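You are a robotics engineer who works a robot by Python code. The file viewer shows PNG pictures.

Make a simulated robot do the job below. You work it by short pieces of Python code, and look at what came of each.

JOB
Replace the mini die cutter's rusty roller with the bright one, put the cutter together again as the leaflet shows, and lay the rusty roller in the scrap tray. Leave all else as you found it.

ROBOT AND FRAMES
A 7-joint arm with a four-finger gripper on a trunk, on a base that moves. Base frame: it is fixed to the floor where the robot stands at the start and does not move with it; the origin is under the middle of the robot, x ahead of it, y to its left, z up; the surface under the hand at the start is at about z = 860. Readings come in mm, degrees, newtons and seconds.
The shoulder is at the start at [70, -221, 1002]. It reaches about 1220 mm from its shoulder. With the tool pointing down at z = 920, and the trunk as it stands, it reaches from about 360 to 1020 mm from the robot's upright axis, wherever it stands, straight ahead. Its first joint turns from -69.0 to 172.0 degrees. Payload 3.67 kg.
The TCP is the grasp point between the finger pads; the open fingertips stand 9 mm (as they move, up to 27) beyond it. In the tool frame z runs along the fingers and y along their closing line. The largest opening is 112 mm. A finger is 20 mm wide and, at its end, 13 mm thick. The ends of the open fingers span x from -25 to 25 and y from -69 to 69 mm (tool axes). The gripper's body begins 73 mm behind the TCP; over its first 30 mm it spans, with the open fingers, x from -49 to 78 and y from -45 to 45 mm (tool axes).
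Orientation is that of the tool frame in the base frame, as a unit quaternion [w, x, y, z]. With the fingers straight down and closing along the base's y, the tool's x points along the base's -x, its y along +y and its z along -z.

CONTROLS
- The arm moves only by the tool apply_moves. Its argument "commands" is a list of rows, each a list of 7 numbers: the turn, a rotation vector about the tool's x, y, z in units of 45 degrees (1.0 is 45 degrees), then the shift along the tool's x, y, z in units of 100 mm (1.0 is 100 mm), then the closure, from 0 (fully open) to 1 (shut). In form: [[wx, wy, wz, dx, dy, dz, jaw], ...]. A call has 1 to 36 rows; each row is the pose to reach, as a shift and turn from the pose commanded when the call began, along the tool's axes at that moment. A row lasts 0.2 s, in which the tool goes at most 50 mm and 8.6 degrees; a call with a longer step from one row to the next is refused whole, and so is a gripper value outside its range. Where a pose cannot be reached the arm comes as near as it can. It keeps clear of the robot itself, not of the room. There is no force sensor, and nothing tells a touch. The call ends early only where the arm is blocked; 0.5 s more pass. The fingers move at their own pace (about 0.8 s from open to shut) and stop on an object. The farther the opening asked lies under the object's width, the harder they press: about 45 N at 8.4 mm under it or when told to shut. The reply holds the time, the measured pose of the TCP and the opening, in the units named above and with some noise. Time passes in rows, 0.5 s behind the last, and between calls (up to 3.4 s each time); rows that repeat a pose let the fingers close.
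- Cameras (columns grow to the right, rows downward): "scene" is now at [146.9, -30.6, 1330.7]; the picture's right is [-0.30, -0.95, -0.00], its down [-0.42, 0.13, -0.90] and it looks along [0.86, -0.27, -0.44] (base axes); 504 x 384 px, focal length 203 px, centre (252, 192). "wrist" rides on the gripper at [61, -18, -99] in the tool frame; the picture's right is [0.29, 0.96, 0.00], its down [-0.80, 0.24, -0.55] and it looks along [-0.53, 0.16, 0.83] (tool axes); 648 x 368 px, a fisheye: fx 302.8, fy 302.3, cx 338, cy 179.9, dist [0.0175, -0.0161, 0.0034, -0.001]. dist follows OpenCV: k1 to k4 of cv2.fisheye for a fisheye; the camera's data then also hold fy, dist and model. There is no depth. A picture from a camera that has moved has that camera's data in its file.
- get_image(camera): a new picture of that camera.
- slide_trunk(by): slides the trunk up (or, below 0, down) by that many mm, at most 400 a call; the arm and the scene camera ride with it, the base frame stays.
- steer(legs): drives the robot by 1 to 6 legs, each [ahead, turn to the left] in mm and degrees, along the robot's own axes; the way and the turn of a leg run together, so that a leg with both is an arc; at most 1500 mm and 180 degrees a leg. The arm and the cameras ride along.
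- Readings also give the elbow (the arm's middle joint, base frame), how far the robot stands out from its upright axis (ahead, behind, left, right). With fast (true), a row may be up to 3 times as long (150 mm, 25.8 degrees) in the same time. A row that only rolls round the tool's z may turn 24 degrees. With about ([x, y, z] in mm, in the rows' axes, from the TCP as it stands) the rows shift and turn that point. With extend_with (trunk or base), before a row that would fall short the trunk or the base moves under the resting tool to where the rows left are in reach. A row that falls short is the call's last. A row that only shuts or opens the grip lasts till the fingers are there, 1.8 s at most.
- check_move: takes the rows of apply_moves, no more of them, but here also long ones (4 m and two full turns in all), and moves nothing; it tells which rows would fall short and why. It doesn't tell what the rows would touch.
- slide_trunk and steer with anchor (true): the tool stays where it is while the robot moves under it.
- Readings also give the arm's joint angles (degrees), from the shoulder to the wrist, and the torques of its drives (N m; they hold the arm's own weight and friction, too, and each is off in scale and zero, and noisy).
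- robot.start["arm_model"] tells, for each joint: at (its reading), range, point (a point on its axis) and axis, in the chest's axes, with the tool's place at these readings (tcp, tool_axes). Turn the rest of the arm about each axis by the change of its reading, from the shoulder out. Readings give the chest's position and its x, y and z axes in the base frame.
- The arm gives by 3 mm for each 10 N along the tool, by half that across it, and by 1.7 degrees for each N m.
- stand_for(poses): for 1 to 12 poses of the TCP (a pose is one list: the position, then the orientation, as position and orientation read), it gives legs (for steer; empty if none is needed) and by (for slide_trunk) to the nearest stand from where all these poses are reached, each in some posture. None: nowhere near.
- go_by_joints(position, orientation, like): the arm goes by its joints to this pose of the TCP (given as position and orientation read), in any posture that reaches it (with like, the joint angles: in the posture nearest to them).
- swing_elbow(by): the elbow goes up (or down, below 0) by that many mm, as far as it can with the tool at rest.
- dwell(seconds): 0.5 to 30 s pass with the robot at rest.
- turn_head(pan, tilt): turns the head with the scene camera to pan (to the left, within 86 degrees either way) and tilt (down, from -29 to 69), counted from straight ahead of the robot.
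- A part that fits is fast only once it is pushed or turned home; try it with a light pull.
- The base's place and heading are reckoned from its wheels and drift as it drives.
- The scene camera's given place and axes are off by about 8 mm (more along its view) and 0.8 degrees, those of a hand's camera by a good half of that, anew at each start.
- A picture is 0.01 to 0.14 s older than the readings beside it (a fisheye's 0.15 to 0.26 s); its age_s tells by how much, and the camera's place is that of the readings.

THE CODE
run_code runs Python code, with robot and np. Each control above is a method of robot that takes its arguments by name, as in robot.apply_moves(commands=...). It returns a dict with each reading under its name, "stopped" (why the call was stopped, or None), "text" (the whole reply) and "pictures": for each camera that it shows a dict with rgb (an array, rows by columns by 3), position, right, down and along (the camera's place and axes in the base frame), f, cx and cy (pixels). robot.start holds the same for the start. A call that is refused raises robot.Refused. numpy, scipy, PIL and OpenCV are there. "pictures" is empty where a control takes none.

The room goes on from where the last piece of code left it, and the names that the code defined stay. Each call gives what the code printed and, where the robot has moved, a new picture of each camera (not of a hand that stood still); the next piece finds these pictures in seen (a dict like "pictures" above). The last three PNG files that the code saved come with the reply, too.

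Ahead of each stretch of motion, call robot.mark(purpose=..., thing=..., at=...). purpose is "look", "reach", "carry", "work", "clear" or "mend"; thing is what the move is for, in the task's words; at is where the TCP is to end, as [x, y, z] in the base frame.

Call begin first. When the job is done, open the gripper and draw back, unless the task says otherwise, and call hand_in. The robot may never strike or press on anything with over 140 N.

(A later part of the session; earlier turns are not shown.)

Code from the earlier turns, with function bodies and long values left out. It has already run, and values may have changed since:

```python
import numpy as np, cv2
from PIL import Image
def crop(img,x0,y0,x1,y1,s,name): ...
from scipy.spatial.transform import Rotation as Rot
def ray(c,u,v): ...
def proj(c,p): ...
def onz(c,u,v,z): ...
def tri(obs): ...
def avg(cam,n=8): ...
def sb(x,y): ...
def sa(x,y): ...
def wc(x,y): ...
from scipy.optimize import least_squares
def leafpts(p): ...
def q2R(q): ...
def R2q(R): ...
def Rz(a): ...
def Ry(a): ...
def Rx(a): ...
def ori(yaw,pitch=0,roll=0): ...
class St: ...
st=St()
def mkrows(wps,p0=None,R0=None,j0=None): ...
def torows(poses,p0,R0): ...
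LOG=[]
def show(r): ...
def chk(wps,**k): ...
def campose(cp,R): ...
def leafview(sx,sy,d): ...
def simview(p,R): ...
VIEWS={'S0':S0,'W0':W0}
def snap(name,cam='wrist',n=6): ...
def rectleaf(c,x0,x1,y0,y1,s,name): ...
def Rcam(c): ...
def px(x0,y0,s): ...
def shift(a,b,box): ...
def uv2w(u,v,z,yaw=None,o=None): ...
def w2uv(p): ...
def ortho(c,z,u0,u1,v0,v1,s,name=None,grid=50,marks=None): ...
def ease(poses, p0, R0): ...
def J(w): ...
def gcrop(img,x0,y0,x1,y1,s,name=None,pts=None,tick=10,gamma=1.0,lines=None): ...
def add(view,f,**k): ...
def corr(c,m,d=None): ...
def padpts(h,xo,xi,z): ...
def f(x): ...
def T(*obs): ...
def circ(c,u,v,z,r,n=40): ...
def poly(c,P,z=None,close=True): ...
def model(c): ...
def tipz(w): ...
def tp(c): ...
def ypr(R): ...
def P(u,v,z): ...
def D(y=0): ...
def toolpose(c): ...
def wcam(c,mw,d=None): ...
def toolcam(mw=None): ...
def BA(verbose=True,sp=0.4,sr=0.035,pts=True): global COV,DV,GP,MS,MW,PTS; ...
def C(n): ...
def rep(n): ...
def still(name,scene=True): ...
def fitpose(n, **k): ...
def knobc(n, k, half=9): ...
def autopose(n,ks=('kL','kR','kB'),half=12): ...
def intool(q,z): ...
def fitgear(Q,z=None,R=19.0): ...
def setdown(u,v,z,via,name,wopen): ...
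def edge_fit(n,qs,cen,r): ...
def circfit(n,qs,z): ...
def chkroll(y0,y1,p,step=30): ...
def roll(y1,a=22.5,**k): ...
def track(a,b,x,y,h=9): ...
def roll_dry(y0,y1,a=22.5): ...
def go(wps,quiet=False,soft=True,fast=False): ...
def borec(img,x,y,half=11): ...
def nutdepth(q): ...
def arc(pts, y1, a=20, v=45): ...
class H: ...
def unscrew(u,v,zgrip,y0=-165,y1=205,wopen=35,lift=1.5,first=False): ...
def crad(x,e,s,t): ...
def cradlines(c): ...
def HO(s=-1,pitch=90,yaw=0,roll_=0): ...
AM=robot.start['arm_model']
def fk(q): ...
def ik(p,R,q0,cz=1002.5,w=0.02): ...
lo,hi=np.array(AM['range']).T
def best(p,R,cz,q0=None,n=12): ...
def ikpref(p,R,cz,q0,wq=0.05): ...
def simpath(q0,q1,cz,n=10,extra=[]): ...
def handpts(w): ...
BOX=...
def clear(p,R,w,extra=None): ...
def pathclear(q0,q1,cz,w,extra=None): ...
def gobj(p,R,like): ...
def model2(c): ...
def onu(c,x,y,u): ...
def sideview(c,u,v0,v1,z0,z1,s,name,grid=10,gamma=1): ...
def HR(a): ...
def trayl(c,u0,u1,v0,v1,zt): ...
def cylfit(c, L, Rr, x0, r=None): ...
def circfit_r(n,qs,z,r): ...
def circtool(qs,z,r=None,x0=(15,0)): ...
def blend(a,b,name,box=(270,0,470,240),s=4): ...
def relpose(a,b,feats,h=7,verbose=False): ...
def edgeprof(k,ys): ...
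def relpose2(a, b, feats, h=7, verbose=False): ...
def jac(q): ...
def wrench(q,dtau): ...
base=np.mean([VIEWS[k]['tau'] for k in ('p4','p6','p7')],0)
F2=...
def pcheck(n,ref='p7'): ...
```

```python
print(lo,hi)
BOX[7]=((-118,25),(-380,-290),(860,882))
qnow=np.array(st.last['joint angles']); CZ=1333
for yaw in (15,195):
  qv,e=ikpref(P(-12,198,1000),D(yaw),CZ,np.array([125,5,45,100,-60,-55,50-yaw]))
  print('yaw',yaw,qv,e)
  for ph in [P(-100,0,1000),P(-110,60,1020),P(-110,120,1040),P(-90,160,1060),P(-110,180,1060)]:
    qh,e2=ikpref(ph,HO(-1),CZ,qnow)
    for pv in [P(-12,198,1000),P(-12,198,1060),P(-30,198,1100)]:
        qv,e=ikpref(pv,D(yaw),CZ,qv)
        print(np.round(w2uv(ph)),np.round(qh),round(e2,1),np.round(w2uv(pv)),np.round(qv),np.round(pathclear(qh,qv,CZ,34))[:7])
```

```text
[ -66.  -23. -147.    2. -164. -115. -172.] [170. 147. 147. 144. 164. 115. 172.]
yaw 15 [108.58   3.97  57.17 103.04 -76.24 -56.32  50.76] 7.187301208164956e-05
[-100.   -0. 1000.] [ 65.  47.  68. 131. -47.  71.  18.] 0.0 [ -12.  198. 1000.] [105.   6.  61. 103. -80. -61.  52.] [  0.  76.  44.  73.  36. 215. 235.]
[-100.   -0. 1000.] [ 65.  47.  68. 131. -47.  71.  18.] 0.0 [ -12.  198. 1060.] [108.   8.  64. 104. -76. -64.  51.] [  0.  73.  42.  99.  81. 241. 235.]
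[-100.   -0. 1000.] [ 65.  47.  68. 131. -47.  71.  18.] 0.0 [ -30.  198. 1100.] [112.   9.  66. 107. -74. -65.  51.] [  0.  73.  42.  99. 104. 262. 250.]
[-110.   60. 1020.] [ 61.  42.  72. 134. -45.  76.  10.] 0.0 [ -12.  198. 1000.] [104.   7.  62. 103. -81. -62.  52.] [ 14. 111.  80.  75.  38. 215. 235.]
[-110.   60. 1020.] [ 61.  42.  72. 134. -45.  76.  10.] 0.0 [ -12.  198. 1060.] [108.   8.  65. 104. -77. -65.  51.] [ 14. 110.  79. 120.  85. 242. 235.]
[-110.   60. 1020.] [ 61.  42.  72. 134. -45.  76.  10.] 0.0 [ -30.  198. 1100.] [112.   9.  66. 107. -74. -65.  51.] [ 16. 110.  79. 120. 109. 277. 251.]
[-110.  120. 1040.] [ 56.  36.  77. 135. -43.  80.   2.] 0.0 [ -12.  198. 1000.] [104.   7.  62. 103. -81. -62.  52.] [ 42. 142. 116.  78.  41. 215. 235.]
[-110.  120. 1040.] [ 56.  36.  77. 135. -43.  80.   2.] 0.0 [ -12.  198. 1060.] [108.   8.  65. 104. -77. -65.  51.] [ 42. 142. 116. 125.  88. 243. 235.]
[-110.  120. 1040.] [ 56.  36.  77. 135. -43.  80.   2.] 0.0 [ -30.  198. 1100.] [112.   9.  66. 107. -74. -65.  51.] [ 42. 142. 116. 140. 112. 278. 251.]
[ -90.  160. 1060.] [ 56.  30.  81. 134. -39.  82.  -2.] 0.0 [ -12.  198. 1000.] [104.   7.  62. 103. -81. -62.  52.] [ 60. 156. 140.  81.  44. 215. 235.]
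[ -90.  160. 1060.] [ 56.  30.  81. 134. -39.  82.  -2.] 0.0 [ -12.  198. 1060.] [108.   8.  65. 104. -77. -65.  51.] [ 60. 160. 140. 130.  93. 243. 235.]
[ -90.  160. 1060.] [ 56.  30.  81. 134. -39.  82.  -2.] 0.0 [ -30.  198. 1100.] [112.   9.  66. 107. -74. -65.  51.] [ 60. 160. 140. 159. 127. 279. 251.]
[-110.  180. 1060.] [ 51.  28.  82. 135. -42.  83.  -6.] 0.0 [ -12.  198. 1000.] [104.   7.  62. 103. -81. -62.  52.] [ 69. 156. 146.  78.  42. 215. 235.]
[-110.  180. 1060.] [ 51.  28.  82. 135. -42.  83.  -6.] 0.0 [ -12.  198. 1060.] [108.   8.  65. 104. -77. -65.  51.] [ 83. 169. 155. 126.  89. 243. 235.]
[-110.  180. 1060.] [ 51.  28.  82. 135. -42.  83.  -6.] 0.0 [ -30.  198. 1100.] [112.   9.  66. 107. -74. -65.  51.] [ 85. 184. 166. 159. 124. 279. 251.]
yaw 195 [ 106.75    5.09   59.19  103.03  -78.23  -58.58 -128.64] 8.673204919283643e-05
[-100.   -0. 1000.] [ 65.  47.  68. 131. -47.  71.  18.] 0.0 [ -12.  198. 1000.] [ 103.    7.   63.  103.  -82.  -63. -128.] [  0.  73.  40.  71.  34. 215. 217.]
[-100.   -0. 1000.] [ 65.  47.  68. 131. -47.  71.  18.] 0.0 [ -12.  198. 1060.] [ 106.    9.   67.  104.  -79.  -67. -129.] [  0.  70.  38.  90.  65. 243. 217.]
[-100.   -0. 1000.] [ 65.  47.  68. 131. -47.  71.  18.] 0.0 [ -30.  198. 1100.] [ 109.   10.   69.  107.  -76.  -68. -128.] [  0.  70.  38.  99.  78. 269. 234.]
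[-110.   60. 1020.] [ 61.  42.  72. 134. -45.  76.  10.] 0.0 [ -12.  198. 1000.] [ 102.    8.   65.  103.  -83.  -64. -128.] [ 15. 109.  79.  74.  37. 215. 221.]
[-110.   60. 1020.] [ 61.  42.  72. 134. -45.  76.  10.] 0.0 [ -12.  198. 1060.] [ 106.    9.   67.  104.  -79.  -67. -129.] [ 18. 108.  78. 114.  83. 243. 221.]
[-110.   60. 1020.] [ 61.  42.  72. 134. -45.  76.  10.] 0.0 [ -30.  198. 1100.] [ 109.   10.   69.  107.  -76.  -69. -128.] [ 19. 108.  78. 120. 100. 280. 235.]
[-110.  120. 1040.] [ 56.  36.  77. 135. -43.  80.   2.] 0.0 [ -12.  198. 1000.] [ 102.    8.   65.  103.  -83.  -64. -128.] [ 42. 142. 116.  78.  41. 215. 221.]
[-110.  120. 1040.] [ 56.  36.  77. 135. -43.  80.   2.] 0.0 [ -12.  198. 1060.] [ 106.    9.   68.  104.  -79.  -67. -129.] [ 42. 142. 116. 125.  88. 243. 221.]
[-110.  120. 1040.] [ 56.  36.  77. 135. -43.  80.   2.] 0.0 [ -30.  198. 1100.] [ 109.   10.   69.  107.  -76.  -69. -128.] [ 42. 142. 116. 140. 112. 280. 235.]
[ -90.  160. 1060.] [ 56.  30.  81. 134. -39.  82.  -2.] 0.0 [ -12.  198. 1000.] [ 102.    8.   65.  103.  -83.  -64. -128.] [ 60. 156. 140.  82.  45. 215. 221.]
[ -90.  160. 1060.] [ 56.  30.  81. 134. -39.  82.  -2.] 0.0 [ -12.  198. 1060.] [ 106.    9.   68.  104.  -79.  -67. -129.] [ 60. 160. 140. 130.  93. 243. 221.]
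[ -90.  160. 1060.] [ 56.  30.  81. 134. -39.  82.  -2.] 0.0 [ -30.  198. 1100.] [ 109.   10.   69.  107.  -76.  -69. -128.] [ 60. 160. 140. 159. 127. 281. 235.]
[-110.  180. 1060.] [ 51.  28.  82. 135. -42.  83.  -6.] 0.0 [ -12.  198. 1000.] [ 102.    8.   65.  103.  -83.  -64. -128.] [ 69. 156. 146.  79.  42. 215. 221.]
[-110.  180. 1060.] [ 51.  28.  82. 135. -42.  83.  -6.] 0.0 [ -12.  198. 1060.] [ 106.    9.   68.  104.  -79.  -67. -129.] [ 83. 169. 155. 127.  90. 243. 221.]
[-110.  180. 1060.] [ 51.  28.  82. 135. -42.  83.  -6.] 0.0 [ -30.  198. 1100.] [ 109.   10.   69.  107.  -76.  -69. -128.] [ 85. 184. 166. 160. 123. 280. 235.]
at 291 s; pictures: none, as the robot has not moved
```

```python
for p,R,j,r in LOG:
    u=w2uv(p)
    if 1010<u[2]<1035 and (abs(u[1])>50 or u[0]>70) and abs(R[2,2])>.99:
        e=np.degrees(Rot.from_matrix(q2R(r['orientation'])@R.T).as_rotvec())
        print(r['clock'],np.round(u,1),round(ypr(R)[0]),'z',r['position'][2],'op',r['opening'],'ez',round(e[2],2),r['joint angles'],r['joint torques'][6])
print([k for k in VIEWS if k[0] in 'nk' and not k.endswith('s')])
print(AM['range'])
```

```text
61.0 [ -25.   -61.9 1019.3] 0 z 1018.1 op 45.6 ez -0.11 [154.7, 6.6, 24.1, 101.0, -18.3, -59.1, 5.7] 0.49
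62.2 [ -25.   -61.9 1019.3] 0 z 1017.9 op 24.1 ez -0.11 [154.8, 6.7, 24.1, 101.1, -18.3, -58.9, 5.7] 0.54
63.3 [ -25.   -61.9 1024.3] 0 z 1017.9 op 24.1 ez -0.11 [154.7, 7.1, 24.5, 101.1, -18.9, -59.3, 6.3] 0.48
65.3 [ -24.7  -61.9 1020.5] 60 z 1018.2 op 24.1 ez -0.14 [148.0, 17.7, 37.2, 101.0, -35.4, -65.4, -40.3] 0.47
67.2 [ -24.7  -61.9 1020.5] -195 z 1018.6 op 24.1 ez 0.18 [134.8, 28.8, 57.5, 101.0, -53.3, -78.0, -132.0] 0.52
68.7 [ -24.7  -61.9 1029.5] -195 z 1019.6 op 24.1 ez 0.18 [134.9, 28.9, 57.5, 101.0, -52.9, -78.0, -132.2] 0.56
69.8 [ -24.7  -61.9 1020.3] -195 z 1019.6 op 24.1 ez 0.18 [134.8, 29.0, 57.5, 100.9, -52.9, -77.8, -132.3] 0.51
74.7 [ -24.7  -61.9 1020.3] -165 z 1019.7 op 35.7 ez -0.11 [160.1, -14.2, 4.8, 100.9, 13.6, -58.4, 143.9] 0.51
79.5 [ -24.7  -61.9 1021.5] -165 z 1020.9 op 24.1 ez 0.14 [123.6, 33.4, 73.1, 100.9, -62.5, -87.7, -156.0] 0.48
80.5 [ -24.7  -61.9 1025.5] -165 z 1020.9 op 24.1 ez 0.25 [123.7, 33.3, 73.1, 100.9, -62.5, -87.8, -156.1] 0.49
89.2 [ -24.7  -61.9 1025.1] -165 z 1022.3 op 23.9 ez 0.14 [123.3, 33.5, 73.9, 100.8, -62.8, -88.4, -155.9] 0.45
97.5 [ -24.7  -61.9 1026.6] -165 z 1024.1 op 23.9 ez 0.25 [122.8, 33.5, 74.5, 100.6, -63.0, -88.8, -155.8] 0.5
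105.7 [ -24.7  -61.9 1028.1] -165 z 1027.3 op 23.9 ez 0.25 [122.6, 33.6, 75.1, 100.4, -63.0, -89.2, -155.8] 0.58
116.4 [ -24.3   61.7 1019.8] -165 z 1018.9 op 41.5 ez -0.11 [162.0, -12.2, 20.2, 102.2, 5.6, -56.9, 161.4] 0.52
120.7 [ -24.3   61.7 1021.1] -155 z 1021.6 op 24.4 ez 0.28 [114.8, 25.4, 86.9, 102.2, -66.5, -92.6, -152.1] 0.39
129.1 [ -24.3   61.7 1022.1] -155 z 1021.6 op 23.8 ez 0.12 [114.5, 25.4, 87.5, 102.2, -66.7, -93.1, -151.8] 0.43
137.8 [ -24.3   61.7 1023.1] -155 z 1022.2 op 23.8 ez 0.12 [114.1, 25.4, 88.1, 102.1, -66.8, -93.5, -151.8] 0.55
146.3 [ -24.3   61.7 1027.6] -155 z 1028.6 op 23.8 ez 0.12 [113.8, 25.4, 89.0, 101.6, -66.7, -94.4, -151.9] 0.62
156.6 [  79.3   -0.1 1020.5] -165 z 1020.2 op 34.8 ez -0.01 [150.8, -13.4, 13.6, 85.2, 5.2, -63.5, 157.4] 0.54
161.1 [  79.3   -0.3 1021.7] -155 z 1020.3 op 24.5 ez 0.12 [115.3, 21.5, 80.6, 85.5, -66.6, -91.9, -166.3] 0.55
169.6 [  79.3   -0.3 1022.6] -155 z 1022.0 op 23.8 ez 0.28 [115.4, 21.4, 80.7, 85.3, -66.6, -92.3, -166.4] 0.54
178.1 [  79.3   -0.3 1023.5] -155 z 1022.5 op 24.2 ez 0.02 [115.0, 21.5, 81.3, 85.4, -67.1, -92.5, -166.0] 0.47
186.6 [  79.3   -0.3 1027.9] -155 z 1028.4 op 24.4 ez 0.12 [114.9, 21.6, 81.9, 85.1, -67.2, -93.0, -166.2] 0.59
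245.6 [ 128.3  199.1 1012. ] 0 z 1012.3 op 24.3 ez 0.0 [108.3, -5.0, 52.9, 79.9, -60.9, -58.0, 46.6] 0.57
247.6 [ 128.3  200.  1012. ] 0 z 1012.9 op 9.7 ez 0.0 [108.4, -5.2, 52.8, 79.9, -61.0, -57.9, 46.7] 0.57
['k0', 'k1', 'k2', 'k3', 'k4', 'k5', 'k6', 'k7', 'k8', 'k9', 'n0', 'n1a', 'n1b', 'n2a', 'n2b', 'n3a', 'n3b']
[[-66.0, 170.0], [-23.0, 147.0], [-147.0, 147.0], [2.0, 144.0], [-164.0, 164.0], [-115.0, 115.0], [-172.0, 172.0]]
at 291 s; pictures: none, as the robot has not moved
```

```python
robot.mark(purpose='clear',thing='top plate',at=[float(x) for x in P(-98,0,984)])
go([dict(p=P(-51.3,-0.3,982.6),j=J(34),jnow=True,n=2),dict(p=P(-98,0,984),R=HO(-1),v=24)],quiet=True)
robot.mark(purpose='reach',thing='left nut',at=[float(x) for x in P(-12,198,908.6)])
go([dict(p=P(-112,110,1036),j=J(40),v=42)])
qh=np.array(st.last['joint angles']); pv=P(-12,198,1010)
qv,e=ikpref(pv,D(195),CZ,np.array([104,7,62,103,-81,-62,-128.]))
cl=pathclear(qh,qv,CZ,40); print(qv,cl)
if cl.min()>22:
    gobj(pv,D(195),qv); st.yaw=195
    go([dict(p=P(-12,198,950),v=30)])
    still('m0'); rep('m0')
    Image.fromarray(VIEWS['m0']['rgb']).resize((1296,736),Image.BICUBIC).save('a.png')
```

```text
t 293.8 pos [ 553.    56.9 1037.3] err [-0.38  0.37  1.3 ] rot err [ 0.09  0.43 -0.29] open 39.9 stopped None
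   q [68.4, 33.1, 64.6, 135.3, -40.1, 87.0, 10.9] tau [35.41, 5.98, 11.28, 8.59, -1.83, 1.06, 0.55] chest z 1332.3
[ 103.01    7.67   64.49  103.28  -81.89  -64.31 -127.81] [ 36.64 138.78 111.26  82.04  45.04 218.   221.27 374.84 245.77]
t 298.8 pos [ 610.   177.4 1009.9] err [ 0.32  0.14 -0.1 ] rot err [-0.11 -0.04 -0.11] open 39.9 stopped None
   q [106.3, 6.0, 61.3, 103.3, -78.7, -61.0, -128.5] tau [47.39, 6.97, 15.28, -6.1, -0.17, 0.77, 0.53] chest z 1329.4
t 300.1 pos [608.8 176.4 950.3] err [-0.88 -0.86  0.3 ] rot err [-0.11 -0.04 -0.11] open 39.9 stopped None
   q [102.3, 4.5, 58.3, 101.4, -82.6, -58.0, -127.3] tau [48.81, 6.52, 15.46, -4.41, -0.12, 0.96, 0.58] chest z 1331.5
m0 actual uvz [-12.36 197.54 950.41] cmd [-12. 198. 950.] ypr [-165.15   -0.17   -0.2 ] open 39.9 tau [48.38  6.29 15.64 -4.78 -0.06  0.82  0.49]
at 301 s; pictures: scene, wrist, a.png
```

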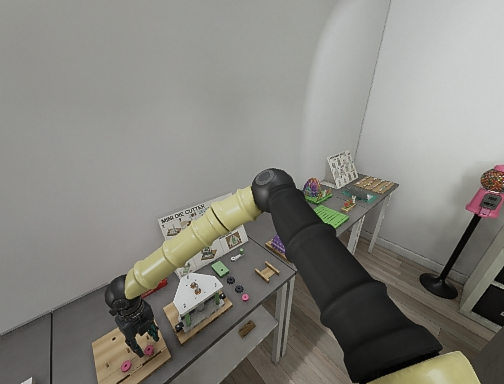

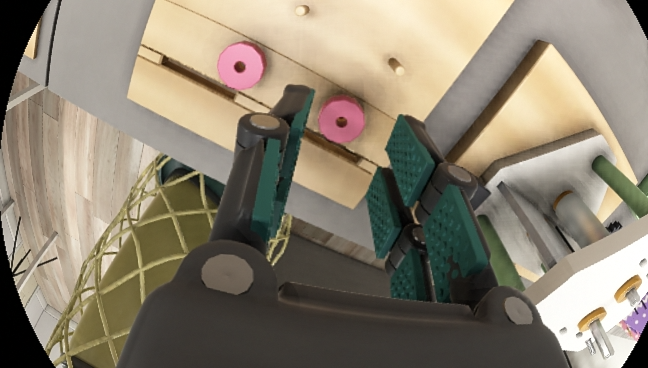

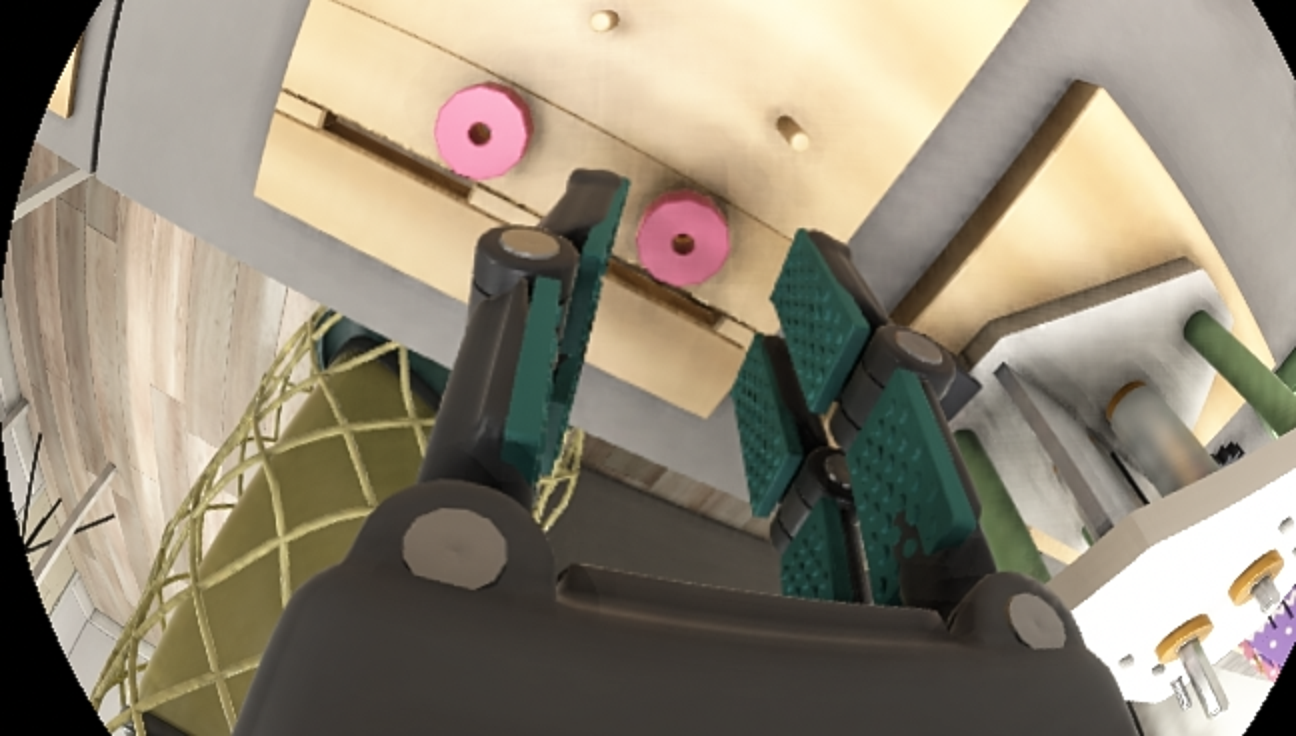

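```python
def nutfit(n,x,y,z,half=32,save=None):
    img=VIEWS[n]['rgb']; c=C(n); S=6; x0,y0=max(0,int(x-half)),max(0,int(y-half))
    sub=cv2.resize(img[y0:y0+2*half,x0:x0+2*half],None,fx=S,fy=S,interpolation=cv2.INTER_CUBIC).astype(float)
    m=((sub[...,0]-sub[...,1]>45)&(sub[...,2]-sub[...,1]>5)).astype(np.uint8)
    cs,_=cv2.findContours(m,cv2.RETR_EXTERNAL,cv2.CHAIN_APPROX_NONE); k=max(cs,key=cv2.contourArea)[:,0][::4]
    q=np.c_[x0+(k[:,0]+.5)/S-.5,y0+(k[:,1]+.5)/S-.5]; Q=np.array([w2uv(onz(c,*p,z))[:2] for p in q])
    b=w2uv(onz(c,*borec(img,x,y),z))[:2]; cam=w2uv(c['position'])[:2]; away=(b-cam)/np.linalg.norm(b-cam)
    d=Q-b; sel=(d@away)/np.linalg.norm(d,axis=1)>0.05
    def f(p):
        e=Q[sel]-p[:2]; a=np.degrees(np.arctan2(e[:,1],e[:,0]))-p[3]; a=(a+15)%30-15
        return np.hypot(*e.T)*np.cos(np.radians(a))-p[2]
    s=min([least_squares(f,[*b,13.5,ph],loss='soft_l1',f_scale=.2) for ph in (0,7,15,22)],key=lambda s:s.cost)
    print(n,'bore',b,'outline centre',s.x[:2],'apothem',s.x[2].round(2),'flat normal',round(s.x[3]%30,1),'rms',np.sqrt(np.mean(s.fun**2)).round(2))
    return b,s.x
nutfit('m0',342,121,888); nutfit('m0',240,66,888)
for k in ['n1a','n2a','n3a','n2b','n3b']: rep(k)
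Image.fromarray(np.concatenate([np.array(gcrop(VIEWS[k]['rgb'],290,70,410,190,6)) for k in ('n2a','n2b')],1)).save('a.png')
gcrop(VIEWS['m0']['rgb'],200,30,400,170,6,'b.png')
```

```text
m0 bore [-13.35 196.73] outline centre [-13.38 196.74] apothem 13.22 flat normal 10.1 rms 0.16
m0 bore [-11.36 263.35] outline centre [-12.65 264.17] apothem 13.26 flat normal 8.5 rms 0.16
n1a actual uvz [ -68.48 -171.1   892.38] cmd [ -68.  -170.   892.7] ypr [14.9  -0.07 -0.03] open None tau None
n2a actual uvz [-11.78 198.23 908.2 ] cmd [-12.  198.  908.6] ypr [15.08 -0.12 -0.01] open None tau None
n3a actual uvz [-10.73 266.22 908.73] cmd [-12.  266.  908.4] ypr [14.74  0.16 -0.11] open None tau None
n2b actual uvz [-11.55 198.01 907.69] cmd [-12.  198.  908.6] ypr [15.09 -0.14 -0.01] open None tau None
n3b actual uvz [-10.59 266.07 908.43] cmd [-12.  266.  908.4] ypr [14.74  0.17 -0.11] open None tau None
at 301 s; pictures: a.png, b.png
```

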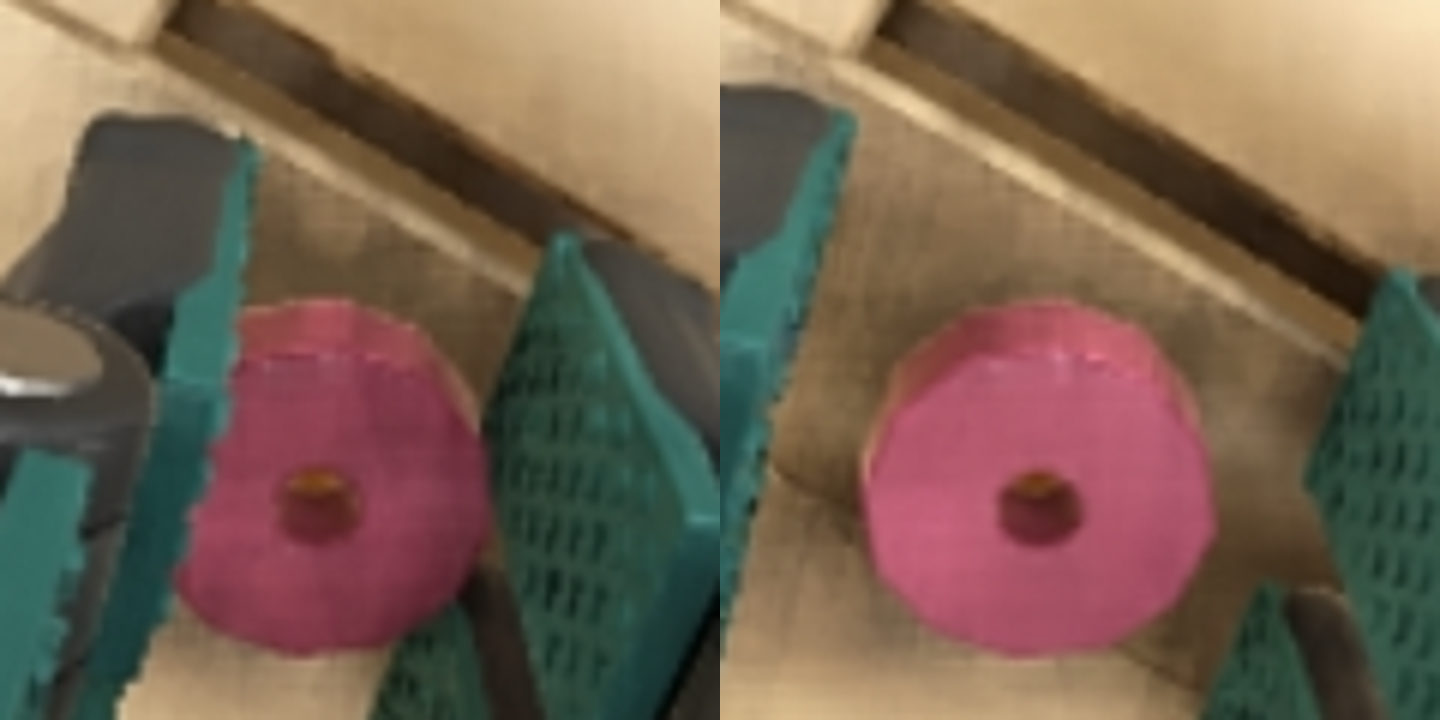

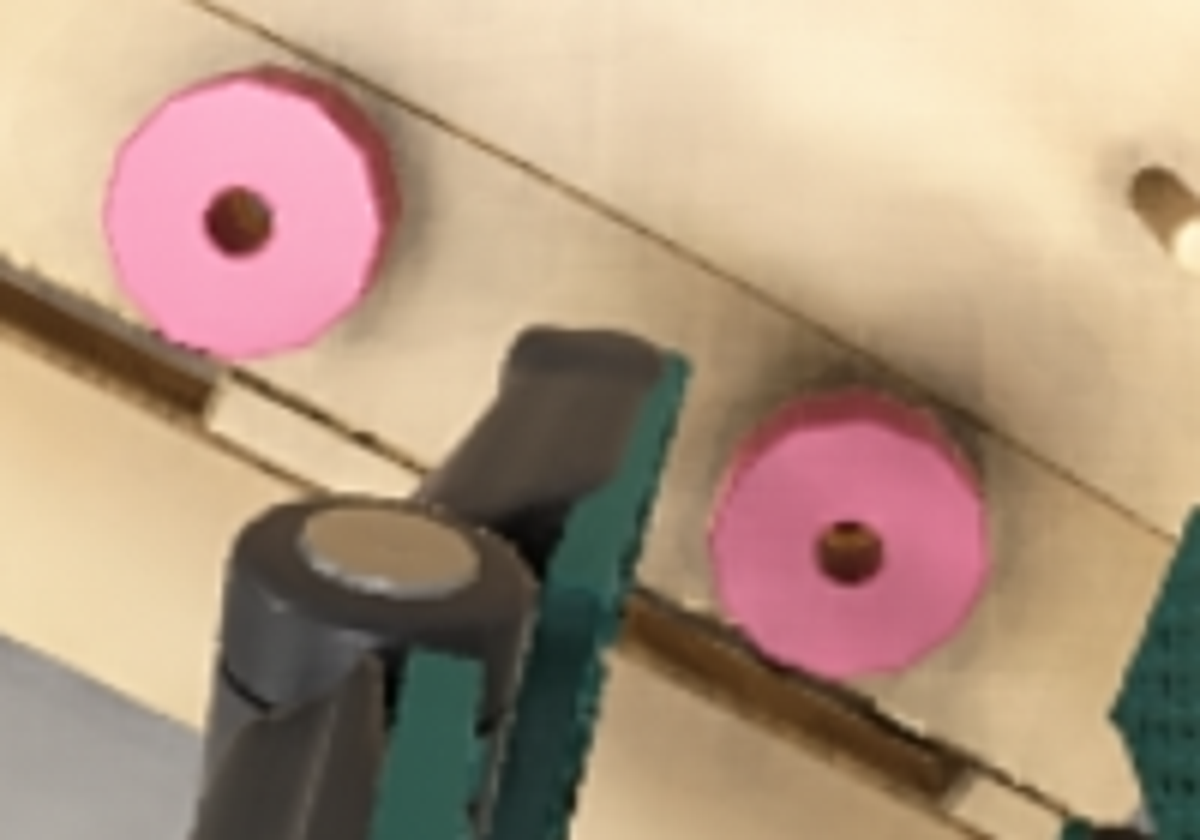

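```python
for k in ['n1a','n2a','n3a']:
    q=borec(VIEWS[k]['rgb'],343,154); print(k,q,intool(q,20))
go([dict(p=P(-12.7,197.4,920),v=30),dict(p=P(-12.7,197.4,908.3),v=10),dict(j=J(16),jnow=True,n=2)])
still('m1'); rep('m1'); q=borec(VIEWS['m1']['rgb'],343,154); print(q,intool(q,20))
Image.fromarray(np.concatenate([np.array(gcrop(VIEWS[k]['rgb'],290,70,410,190,6)) for k in ('n2a','m1')],1)).save('a.png')
for nm,(u,v) in dict(L=(-24.3,61.7),R=(-24.7,-61.9),B=(79.3,-0.3)).items():
    poses=[(P(u,v,1024),D(225),st.j)]+[(P(u,v,1024),D(y),st.j) for y in range(195,-166,-30)]
    print(nm,robot.check_move(commands=torows(poses[:13],st.p,st.R))['text'])
```

```text
n1a [343.33 154.37] [ 0.24  0.49 20.  ]
n2a [343.97 151.99] [ 1.53  0.4  20.  ]
n3a [344.5  151.96] [ 1.61  0.64 20.  ]
t 302.3 pos [609.6 177.  908.3] err [0.32 0.57 0.  ] rot err [-0.25  0.03 -0.11] open 24.1 stopped None
   q [99.3, 3.3, 56.2, 99.6, -85.2, -56.1, -126.6] tau [48.29, 4.7, 14.79, -3.9, 0.01, 0.89, 0.51] chest z 1333.3
m1 actual uvz [-12.95 197.51 908.91] cmd [-12.7 197.4 908.3] ypr [-165.13   -0.24   -0.2 ] open 24.1 tau [48.56  6.04 14.91 -3.91 -0.05  0.86  0.51]
[342.19 158.08] [-1.81  0.55 20.  ]
L every row is in reach
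R would fall short: row 1 (row 1: joint 7 at its end (1 is at the shoulder); short by 28.0 mm and 3.0 degrees; another posture of the arm reaches the last pose; with extend_with the robot looks for a place from which the rows are in reach)
B would fall short: row 1, 2 (row 1: joint 7 at its end (1 is at the shoulder); short by 37.0 mm and 5.0 degrees; another posture of the arm reaches the last pose; with extend_with the robot looks for a place from which the rows are in reach)
at 303 s; pictures: scene, wrist, a.png
```

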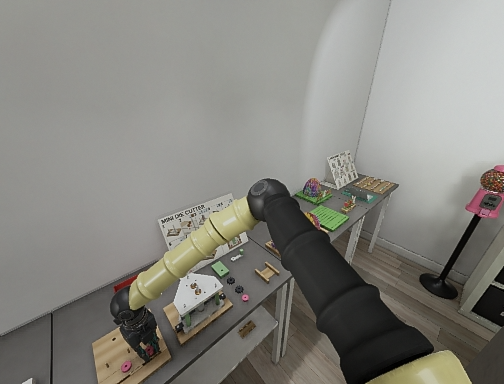

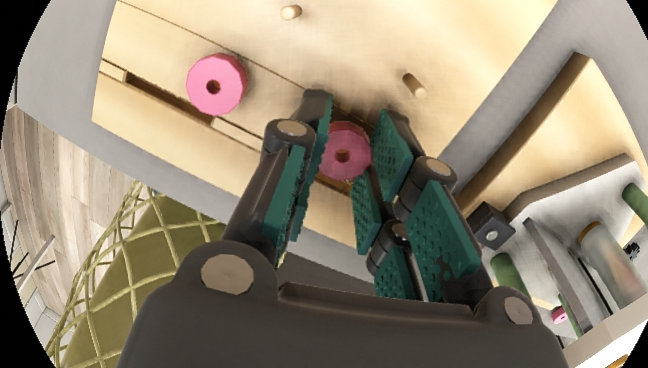

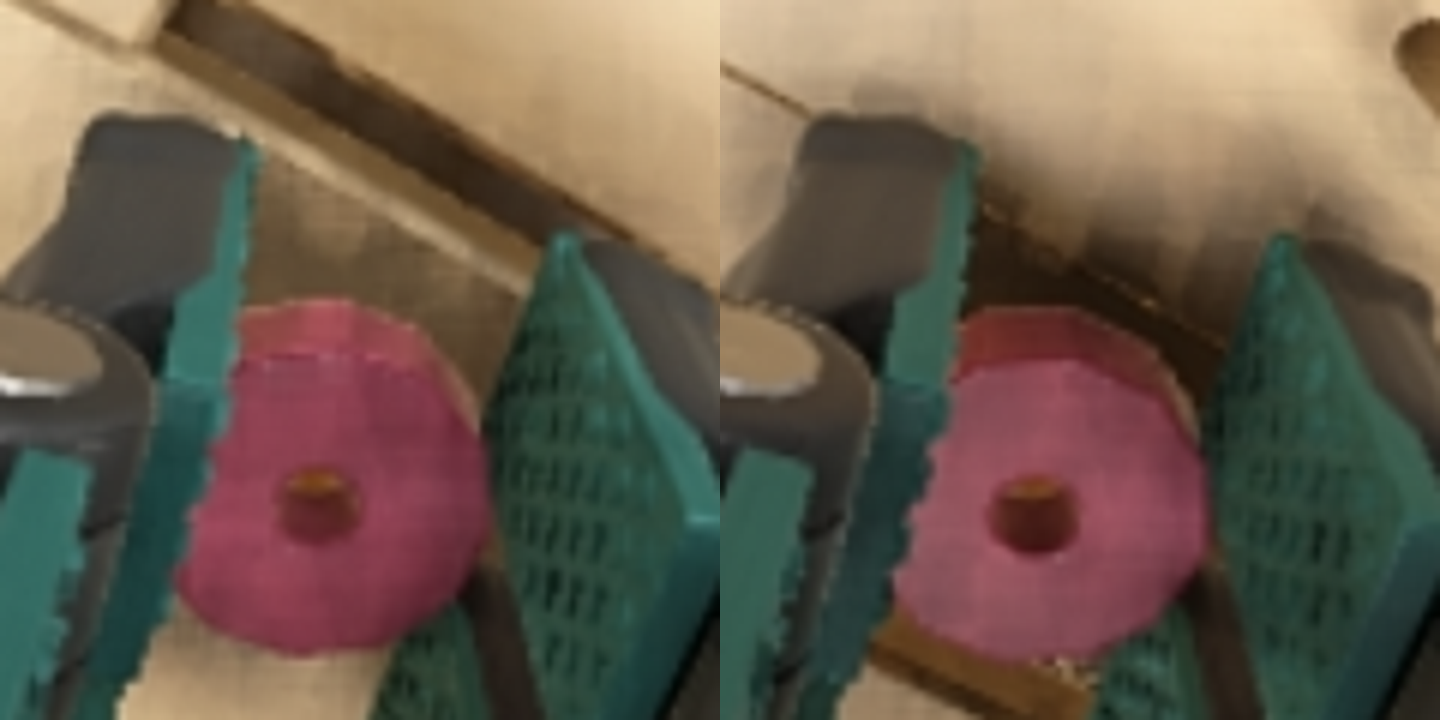

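```python
def borec2(img,x,y,half=12):
    x,y=int(round(x)),int(round(y)); S=8
    sub=cv2.resize(img[y-half:y+half+1,x-half:x+half+1],None,fx=S,fy=S,interpolation=cv2.INTER_CUBIC).astype(float)
    g=sub[...,2]; ref=np.median(np.r_[g[0],g[-1],g[:,0],g[:,-1]]); inner=np.median(g[g.shape[0]//2-16:g.shape[0]//2+16,g.shape[1]//2-16:g.shape[1]//2+16])
    m=(g<(ref+inner)/2).astype(np.uint8); nl,lab,stt,cen=cv2.connectedComponentsWithStats(m); i=lab[g.shape[0]//2,g.shape[1]//2] or 1+np.argmax(stt[1:,4])
    ys,xs=np.nonzero(lab==i); hull=cv2.convexHull(np.c_[xs,ys].astype(np.float32)); M=cv2.moments(hull)
    return np.array([x-half+(M['m10']/M['m00']+.5)/S-.5,y-half+(M['m01']/M['m00']+.5)/S-.5])
for k in ['n1a','n2a','n3a','m1']:
    q=borec2(VIEWS[k]['rgb'],343,154); print(k,q,intool(q,20))
robot.mark(purpose='carry',thing='left nut',at=[float(x) for x in P(-24.3,61.7,1024)])
go([dict(p=P(-13,197,950),v=25),dict(p=P(-18,165,1040),R=D(210),v=42),dict(p=P(-24.3,61.7,1076),R=D(225),v=40)]); st.yaw=225
still('m2'); rep('m2'); c=C('m2')
q=borec2(VIEWS['m2']['rgb'],343,154); print(q,intool(q,20))
RT=dict(L=P(-24.2,61.6,1003),R=P(-24.4,-62.2,1003),B=P(79.4,-0.6,1003),F=P(-0.2,-0.5,1022.7),S=P(33.5,-0.6,1003))
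pts=proj(c,np.array(list(RT.values()))); print(pts)
gcrop(VIEWS['m2']['rgb'],0,0,648,368,2.4,'a.png',pts=pts)
gcrop(VIEWS['m2']['rgb'],300,90,400,190,9,'b.png',pts=pts)
```

```text
n1a [342.87 154.84] [-0.06  0.35 20.  ]
n2a [342.84 153.83] [ 0.45  0.18 20.  ]
n3a [343.02 154.2 ] [ 0.28  0.32 20.  ]
m1 [342.1  155.68] [-0.59  0.14 20.  ]
t 305.0 pos [ 652.9   46.  1074.8] err [-0.19 -1.47 -1.2 ] rot err [ 0.16 -0.03  0.16] open 24.1 stopped None
   q [110.0, 21.6, 62.6, 108.8, -77.6, -65.9, -168.6] tau [47.75, 2.88, 16.09, -6.09, 0.05, 0.75, 0.55] chest z 1331.6
m2 actual uvz [ -24.78   60.71 1075.23] cmd [ -24.3   61.7 1076. ] ypr [-135.05    0.1     0.1 ] open 24.1 tau [46.95  2.96 16.47 -6.29 -0.09  0.93  0.54]
[341.62 155.88] [-0.75 -0.05 20.  ]
[[340.68 112.97]
 [411.19 239.11]
 [512.32 126.28]
 [419.36 187.92]
 [456.39 152.31]]
at 306 s; pictures: scene, wrist, a.png, b.png
```

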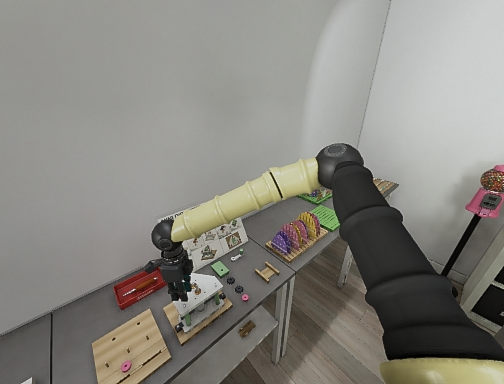

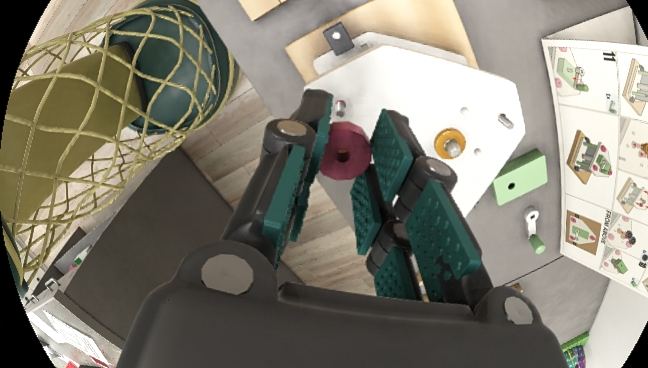

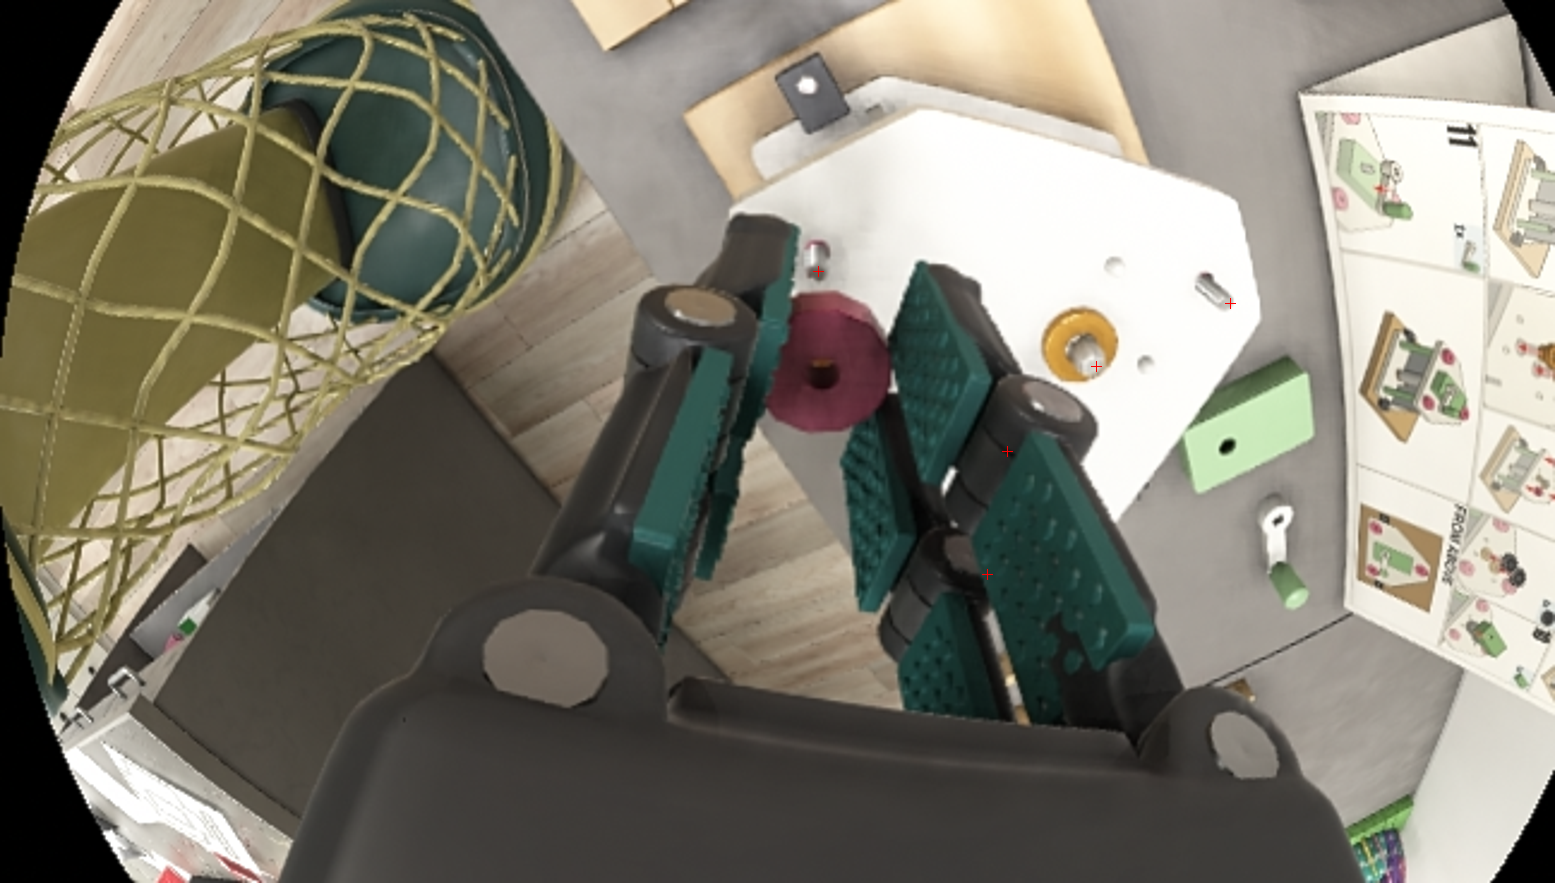

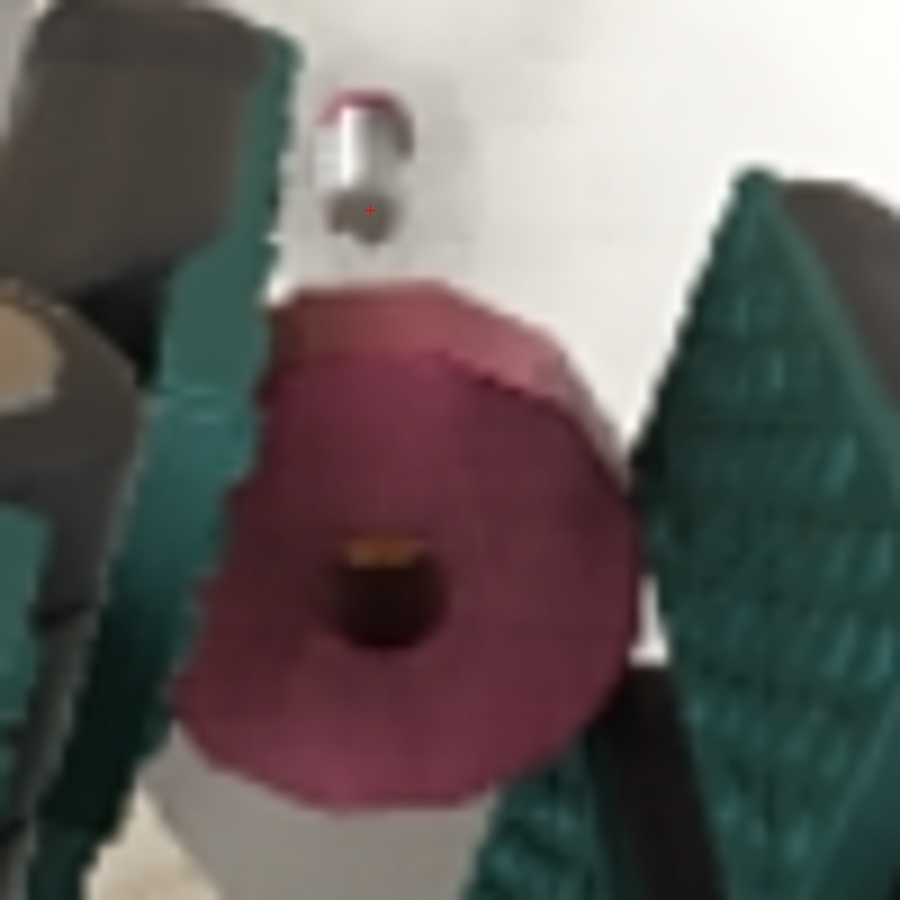

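```python
def aimnut(n,qrod,nutxy,ztip=1003.6):
    p,R=C(n)['tp']; t=intool(qrod,p[2]-ztip); e=np.r_[t[:2]-nutxy,0]
    tgt=w2uv(p+R@e); print('rod in tool',t,'target (measured frame)',tgt[:2],'now',w2uv(p)[:2],'cmd',w2uv(VIEWS[n]['tcp'])[:2]); return tgt
tgt=aimnut('m2',(340.0,113.8),np.array([-0.8,0.0]))
```

```text
rod in tool [ 0.43 -0.53 71.63] target (measured frame) [-24.28  61.96] now [-24.78  60.71] cmd [-24.3  61.7]
at 306 s; pictures: none, as the robot has not moved
```

```python
go([dict(p=P(-24.2,62.2,1040),v=15)])
still('m3'); rep('m3')
FM=[(464,111,('z',988)),(477,151,('z',988)),(505,120,('z',993)),(444,137,('z',991)),(383,46,('z',988)),(514,84,('z',988)),(336,35,('z',895)),(511,186,('z',877)),(532,216,('z',870)),(286,49,('z',878)),(253,19,('z',870)),(495,202,('z',877)),(540,151,('z',877)),(458,148,('z',991))]
d=relpose2('m2','m3',FM,verbose=True); DV['m3']=d; rep('m3')
```

```text
t 306.6 pos [ 654.3   46.8 1039.5] err [ 1.32 -1.17 -0.5 ] rot err [ 0.22 -0.12  0.  ] open 24.1 stopped None
   q [107.8, 20.7, 61.0, 108.2, -80.0, -63.8, -167.6] tau [48.91, 3.22, 16.17, -4.8, -0.06, 0.94, 0.57] chest z 1332.0
m3 actual uvz [ -23.33   61.13 1039.78] cmd [ -24.2   62.2 1040. ] ypr [-135.05    0.09    0.07] open 24.1 tau [48.41  4.03 15.82 -5.49 -0.03  0.84  0.52]
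(464, 111) [ 0.02 -0.03] 0.966
(477, 151) [-0.09 -0.01] 0.983
(505, 120) [-0.78 -0.61] 0.95
(444, 137) [ 0.5  -0.71] 0.813
(383, 46) [ 0.96 -0.25] 0.972
(514, 84) [-0.2   0.01] 0.993
(336, 35) [0.05 0.14] 0.979
(511, 186) [0.03 0.07] 0.989
(532, 216) [-0.02 -0.08] 0.975
(286, 49) [ 0.04 -0.21] 0.993
(253, 19) [-0.18  0.03] 0.991
(495, 202) [2.07 5.  ] 0.428
(540, 151) [0.09 0.09] 0.965
(458, 148) [0.23 0.34] 0.937
m2 -> m3 n 12 dpos uvz [  0.65   1.1  -35.38] rot uvz [ 0.13 -0.04 -0.04] med 0.1
m3 actual uvz [ -24.13   61.81 1039.86] cmd [ -24.2   62.2 1040. ] ypr [-135.09    0.13    0.23] open 24.1 tau [48.41  4.03 15.82 -5.49 -0.03  0.84  0.52]
at 307 s; pictures: scene, wrist
```

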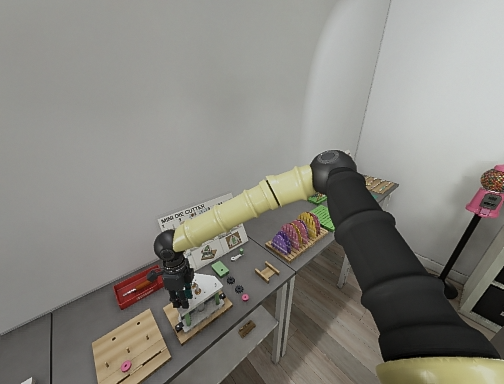

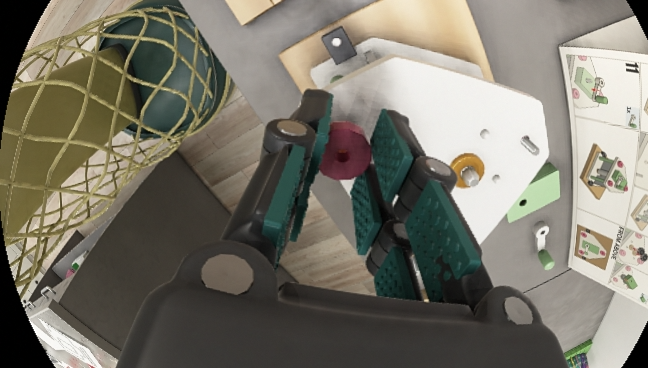

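```python
robot.mark(purpose='work',thing='left nut',at=[float(x) for x in P(-24.3,61.9,1021)])
def ncheck(n,ref,base_tau=None,feats=None):
    still(n); 
    if feats is not None: DV[n]=relpose2(ref,n,feats)
    rep(n); F,M,res=wrench(VIEWS[n]['q'],VIEWS[n]['tau']-VIEWS[ref]['tau']); print('F',F,'M',M)
    q=borec2(VIEWS[n]['rgb'],343,154); print('bore',q,intool(q,20))
go([dict(p=P(-24.25,62.25,1032),v=2.7)],soft=False)
ncheck('m4','m3')
gcrop(VIEWS['m4']['rgb'],300,90,400,190,7,'b.png',gamma=.7)
```

```text
t 308.2 pos [ 653.7   48.6 1031.3] err [ 0.78  0.61 -0.7 ] rot err [ 0.22 -0.12 -0.09] open 24.1 stopped None
   q [107.5, 20.4, 60.5, 108.2, -80.5, -63.3, -167.3] tau [48.46, 3.08, 15.88, -5.08, 0.15, 1.07, 0.53] chest z 1332.0
m4 actual uvz [ -23.12   62.4  1031.55] cmd [ -24.25   62.25 1032.  ] ypr [-135.08    0.23   -0.05] open 24.1 tau [47.67  3.49 15.82 -5.14 -0.03  0.72  0.54]
F [ 0.07 -1.01  0.75] M [ 0.31 -0.04  0.02]
bore [341.2  155.56] [-0.64 -0.28 20.  ]
at 309 s; pictures: scene, wrist, b.png
```

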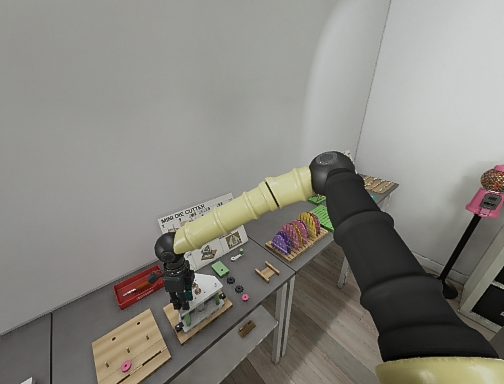

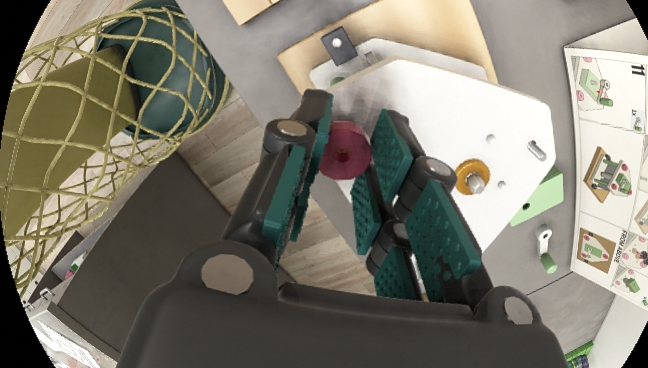

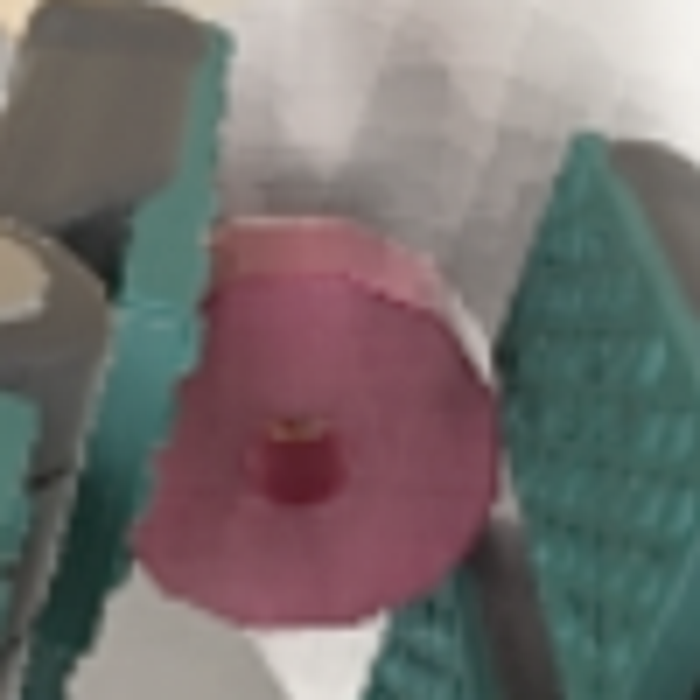

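```python
go([dict(p=P(-24.4,62.0,1023.3),v=3)],soft=False)
ncheck('m5','m3')
gcrop(VIEWS['m5']['rgb'],300,90,400,190,7,'b.png',gamma=.7)
chkroll(225,-135,st.p)
```

```text
t 309.5 pos [ 652.9   48.4 1024.5] err [0.02 0.7  1.2 ] rot err [ 0.19 -0.28  0.  ] open 24.1 stopped None
   q [107.1, 20.2, 59.9, 108.1, -81.1, -62.6, -167.1] tau [46.08, 1.73, 15.58, -4.45, 0.56, 0.97, 0.49] chest z 1332.0
m5 actual uvz [ -23.97   62.67 1024.51] cmd [ -24.4   62.  1023.3] ypr [-135.04    0.26   -0.13] open 24.1 tau [46.72  1.94 15.82 -3.33  0.38  1.31  0.52]
F [ 2.56 -3.31  1.95] M [ 0.1   0.43 -0.  ]
bore [340.18 154.18] [-0.08 -0.95 20.  ]
every row is in reach
at 310 s; pictures: scene, wrist, b.png
```

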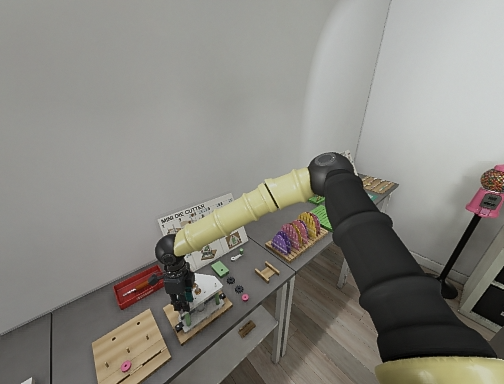

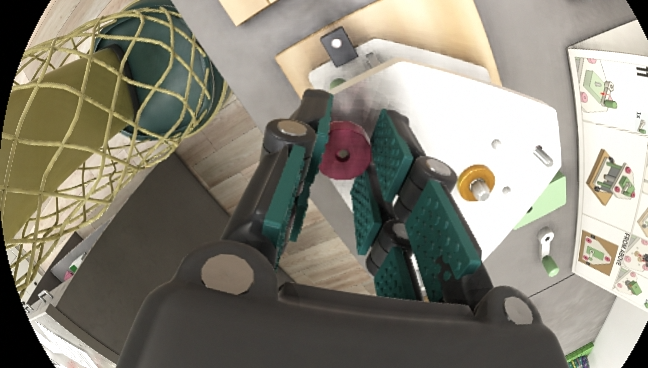

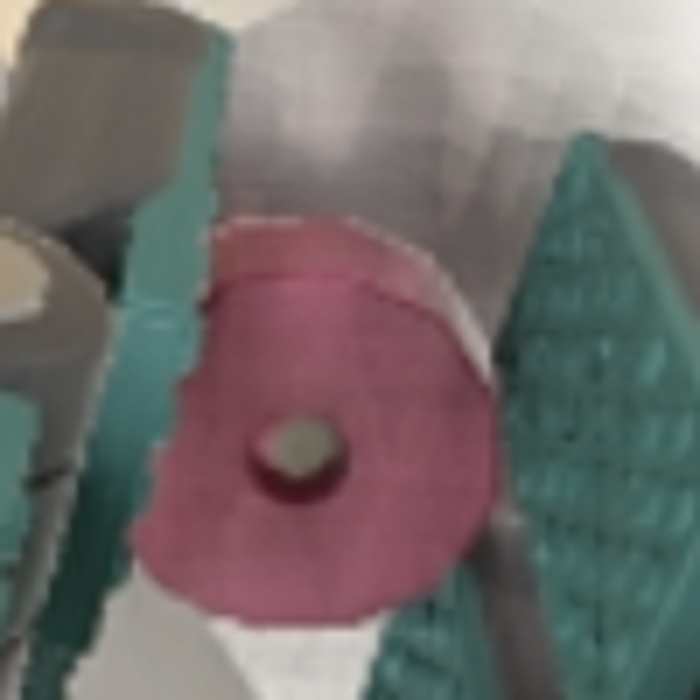

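```python
def stat(r=None):
    r=r or st.last; e=np.degrees(Rot.from_matrix(q2R(r['orientation'])@st.R.T).as_rotvec())
    print('t',r['clock'],'uvz',w2uv(r['position']),'zerr',round(r['position'][2]-st.p[2],1),'open',r['opening'],'rot err z',round(e[2],2),'tau7',r['joint torques'][6],'q',r['joint angles'],'tau1',r['joint torques'][0])
go([dict(p=P(-24.3,61.6,1022.8))]+roll(-135,a=23.5),soft=False,quiet=True); stat()
still('m6'); rep('m6')
Image.fromarray(np.concatenate([np.array(gcrop(VIEWS[k]['rgb'],310,115,380,190,10,gamma=.7)) for k in ('m5','m6')],1)).save('a.png')
FN=[(496,144,('z',988)),(506,190,('z',988)),(542,155,('z',993)),(470,175,('z',991)),(397,61,('z',988)),(553,103,('z',988)),(335,44,('z',895)),(527,206,('z',877)),(546,238,('z',870)),(276,57,('z',878)),(241,22,('z',870)),(480,188,('z',1000))]
relpose2('m5','m6',FN)
```

```text
t 313.8 uvz [ -23.34   60.88 1022.8 ] zerr 0.0 open 24.1 rot err z -0.25 tau7 0.55 q [133.5, -10.8, 22.9, 107.9, -20.7, -26.9, 153.5] tau1 44.21
m6 actual uvz [ -23.33   61.21 1022.89] cmd [ -24.3   61.6 1022.8] ypr [-134.96   -0.08    0.14] open 24.1 tau [ 43.34  14.6    0.41 -11.71  -0.09   1.07   0.51]
m5 -> m6 n 12 dpos uvz [-0.06 -0.22 -1.19] rot uvz [0.19 0.22 0.  ] med 0.09
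at 314 s; pictures: scene, wrist, a.png
```

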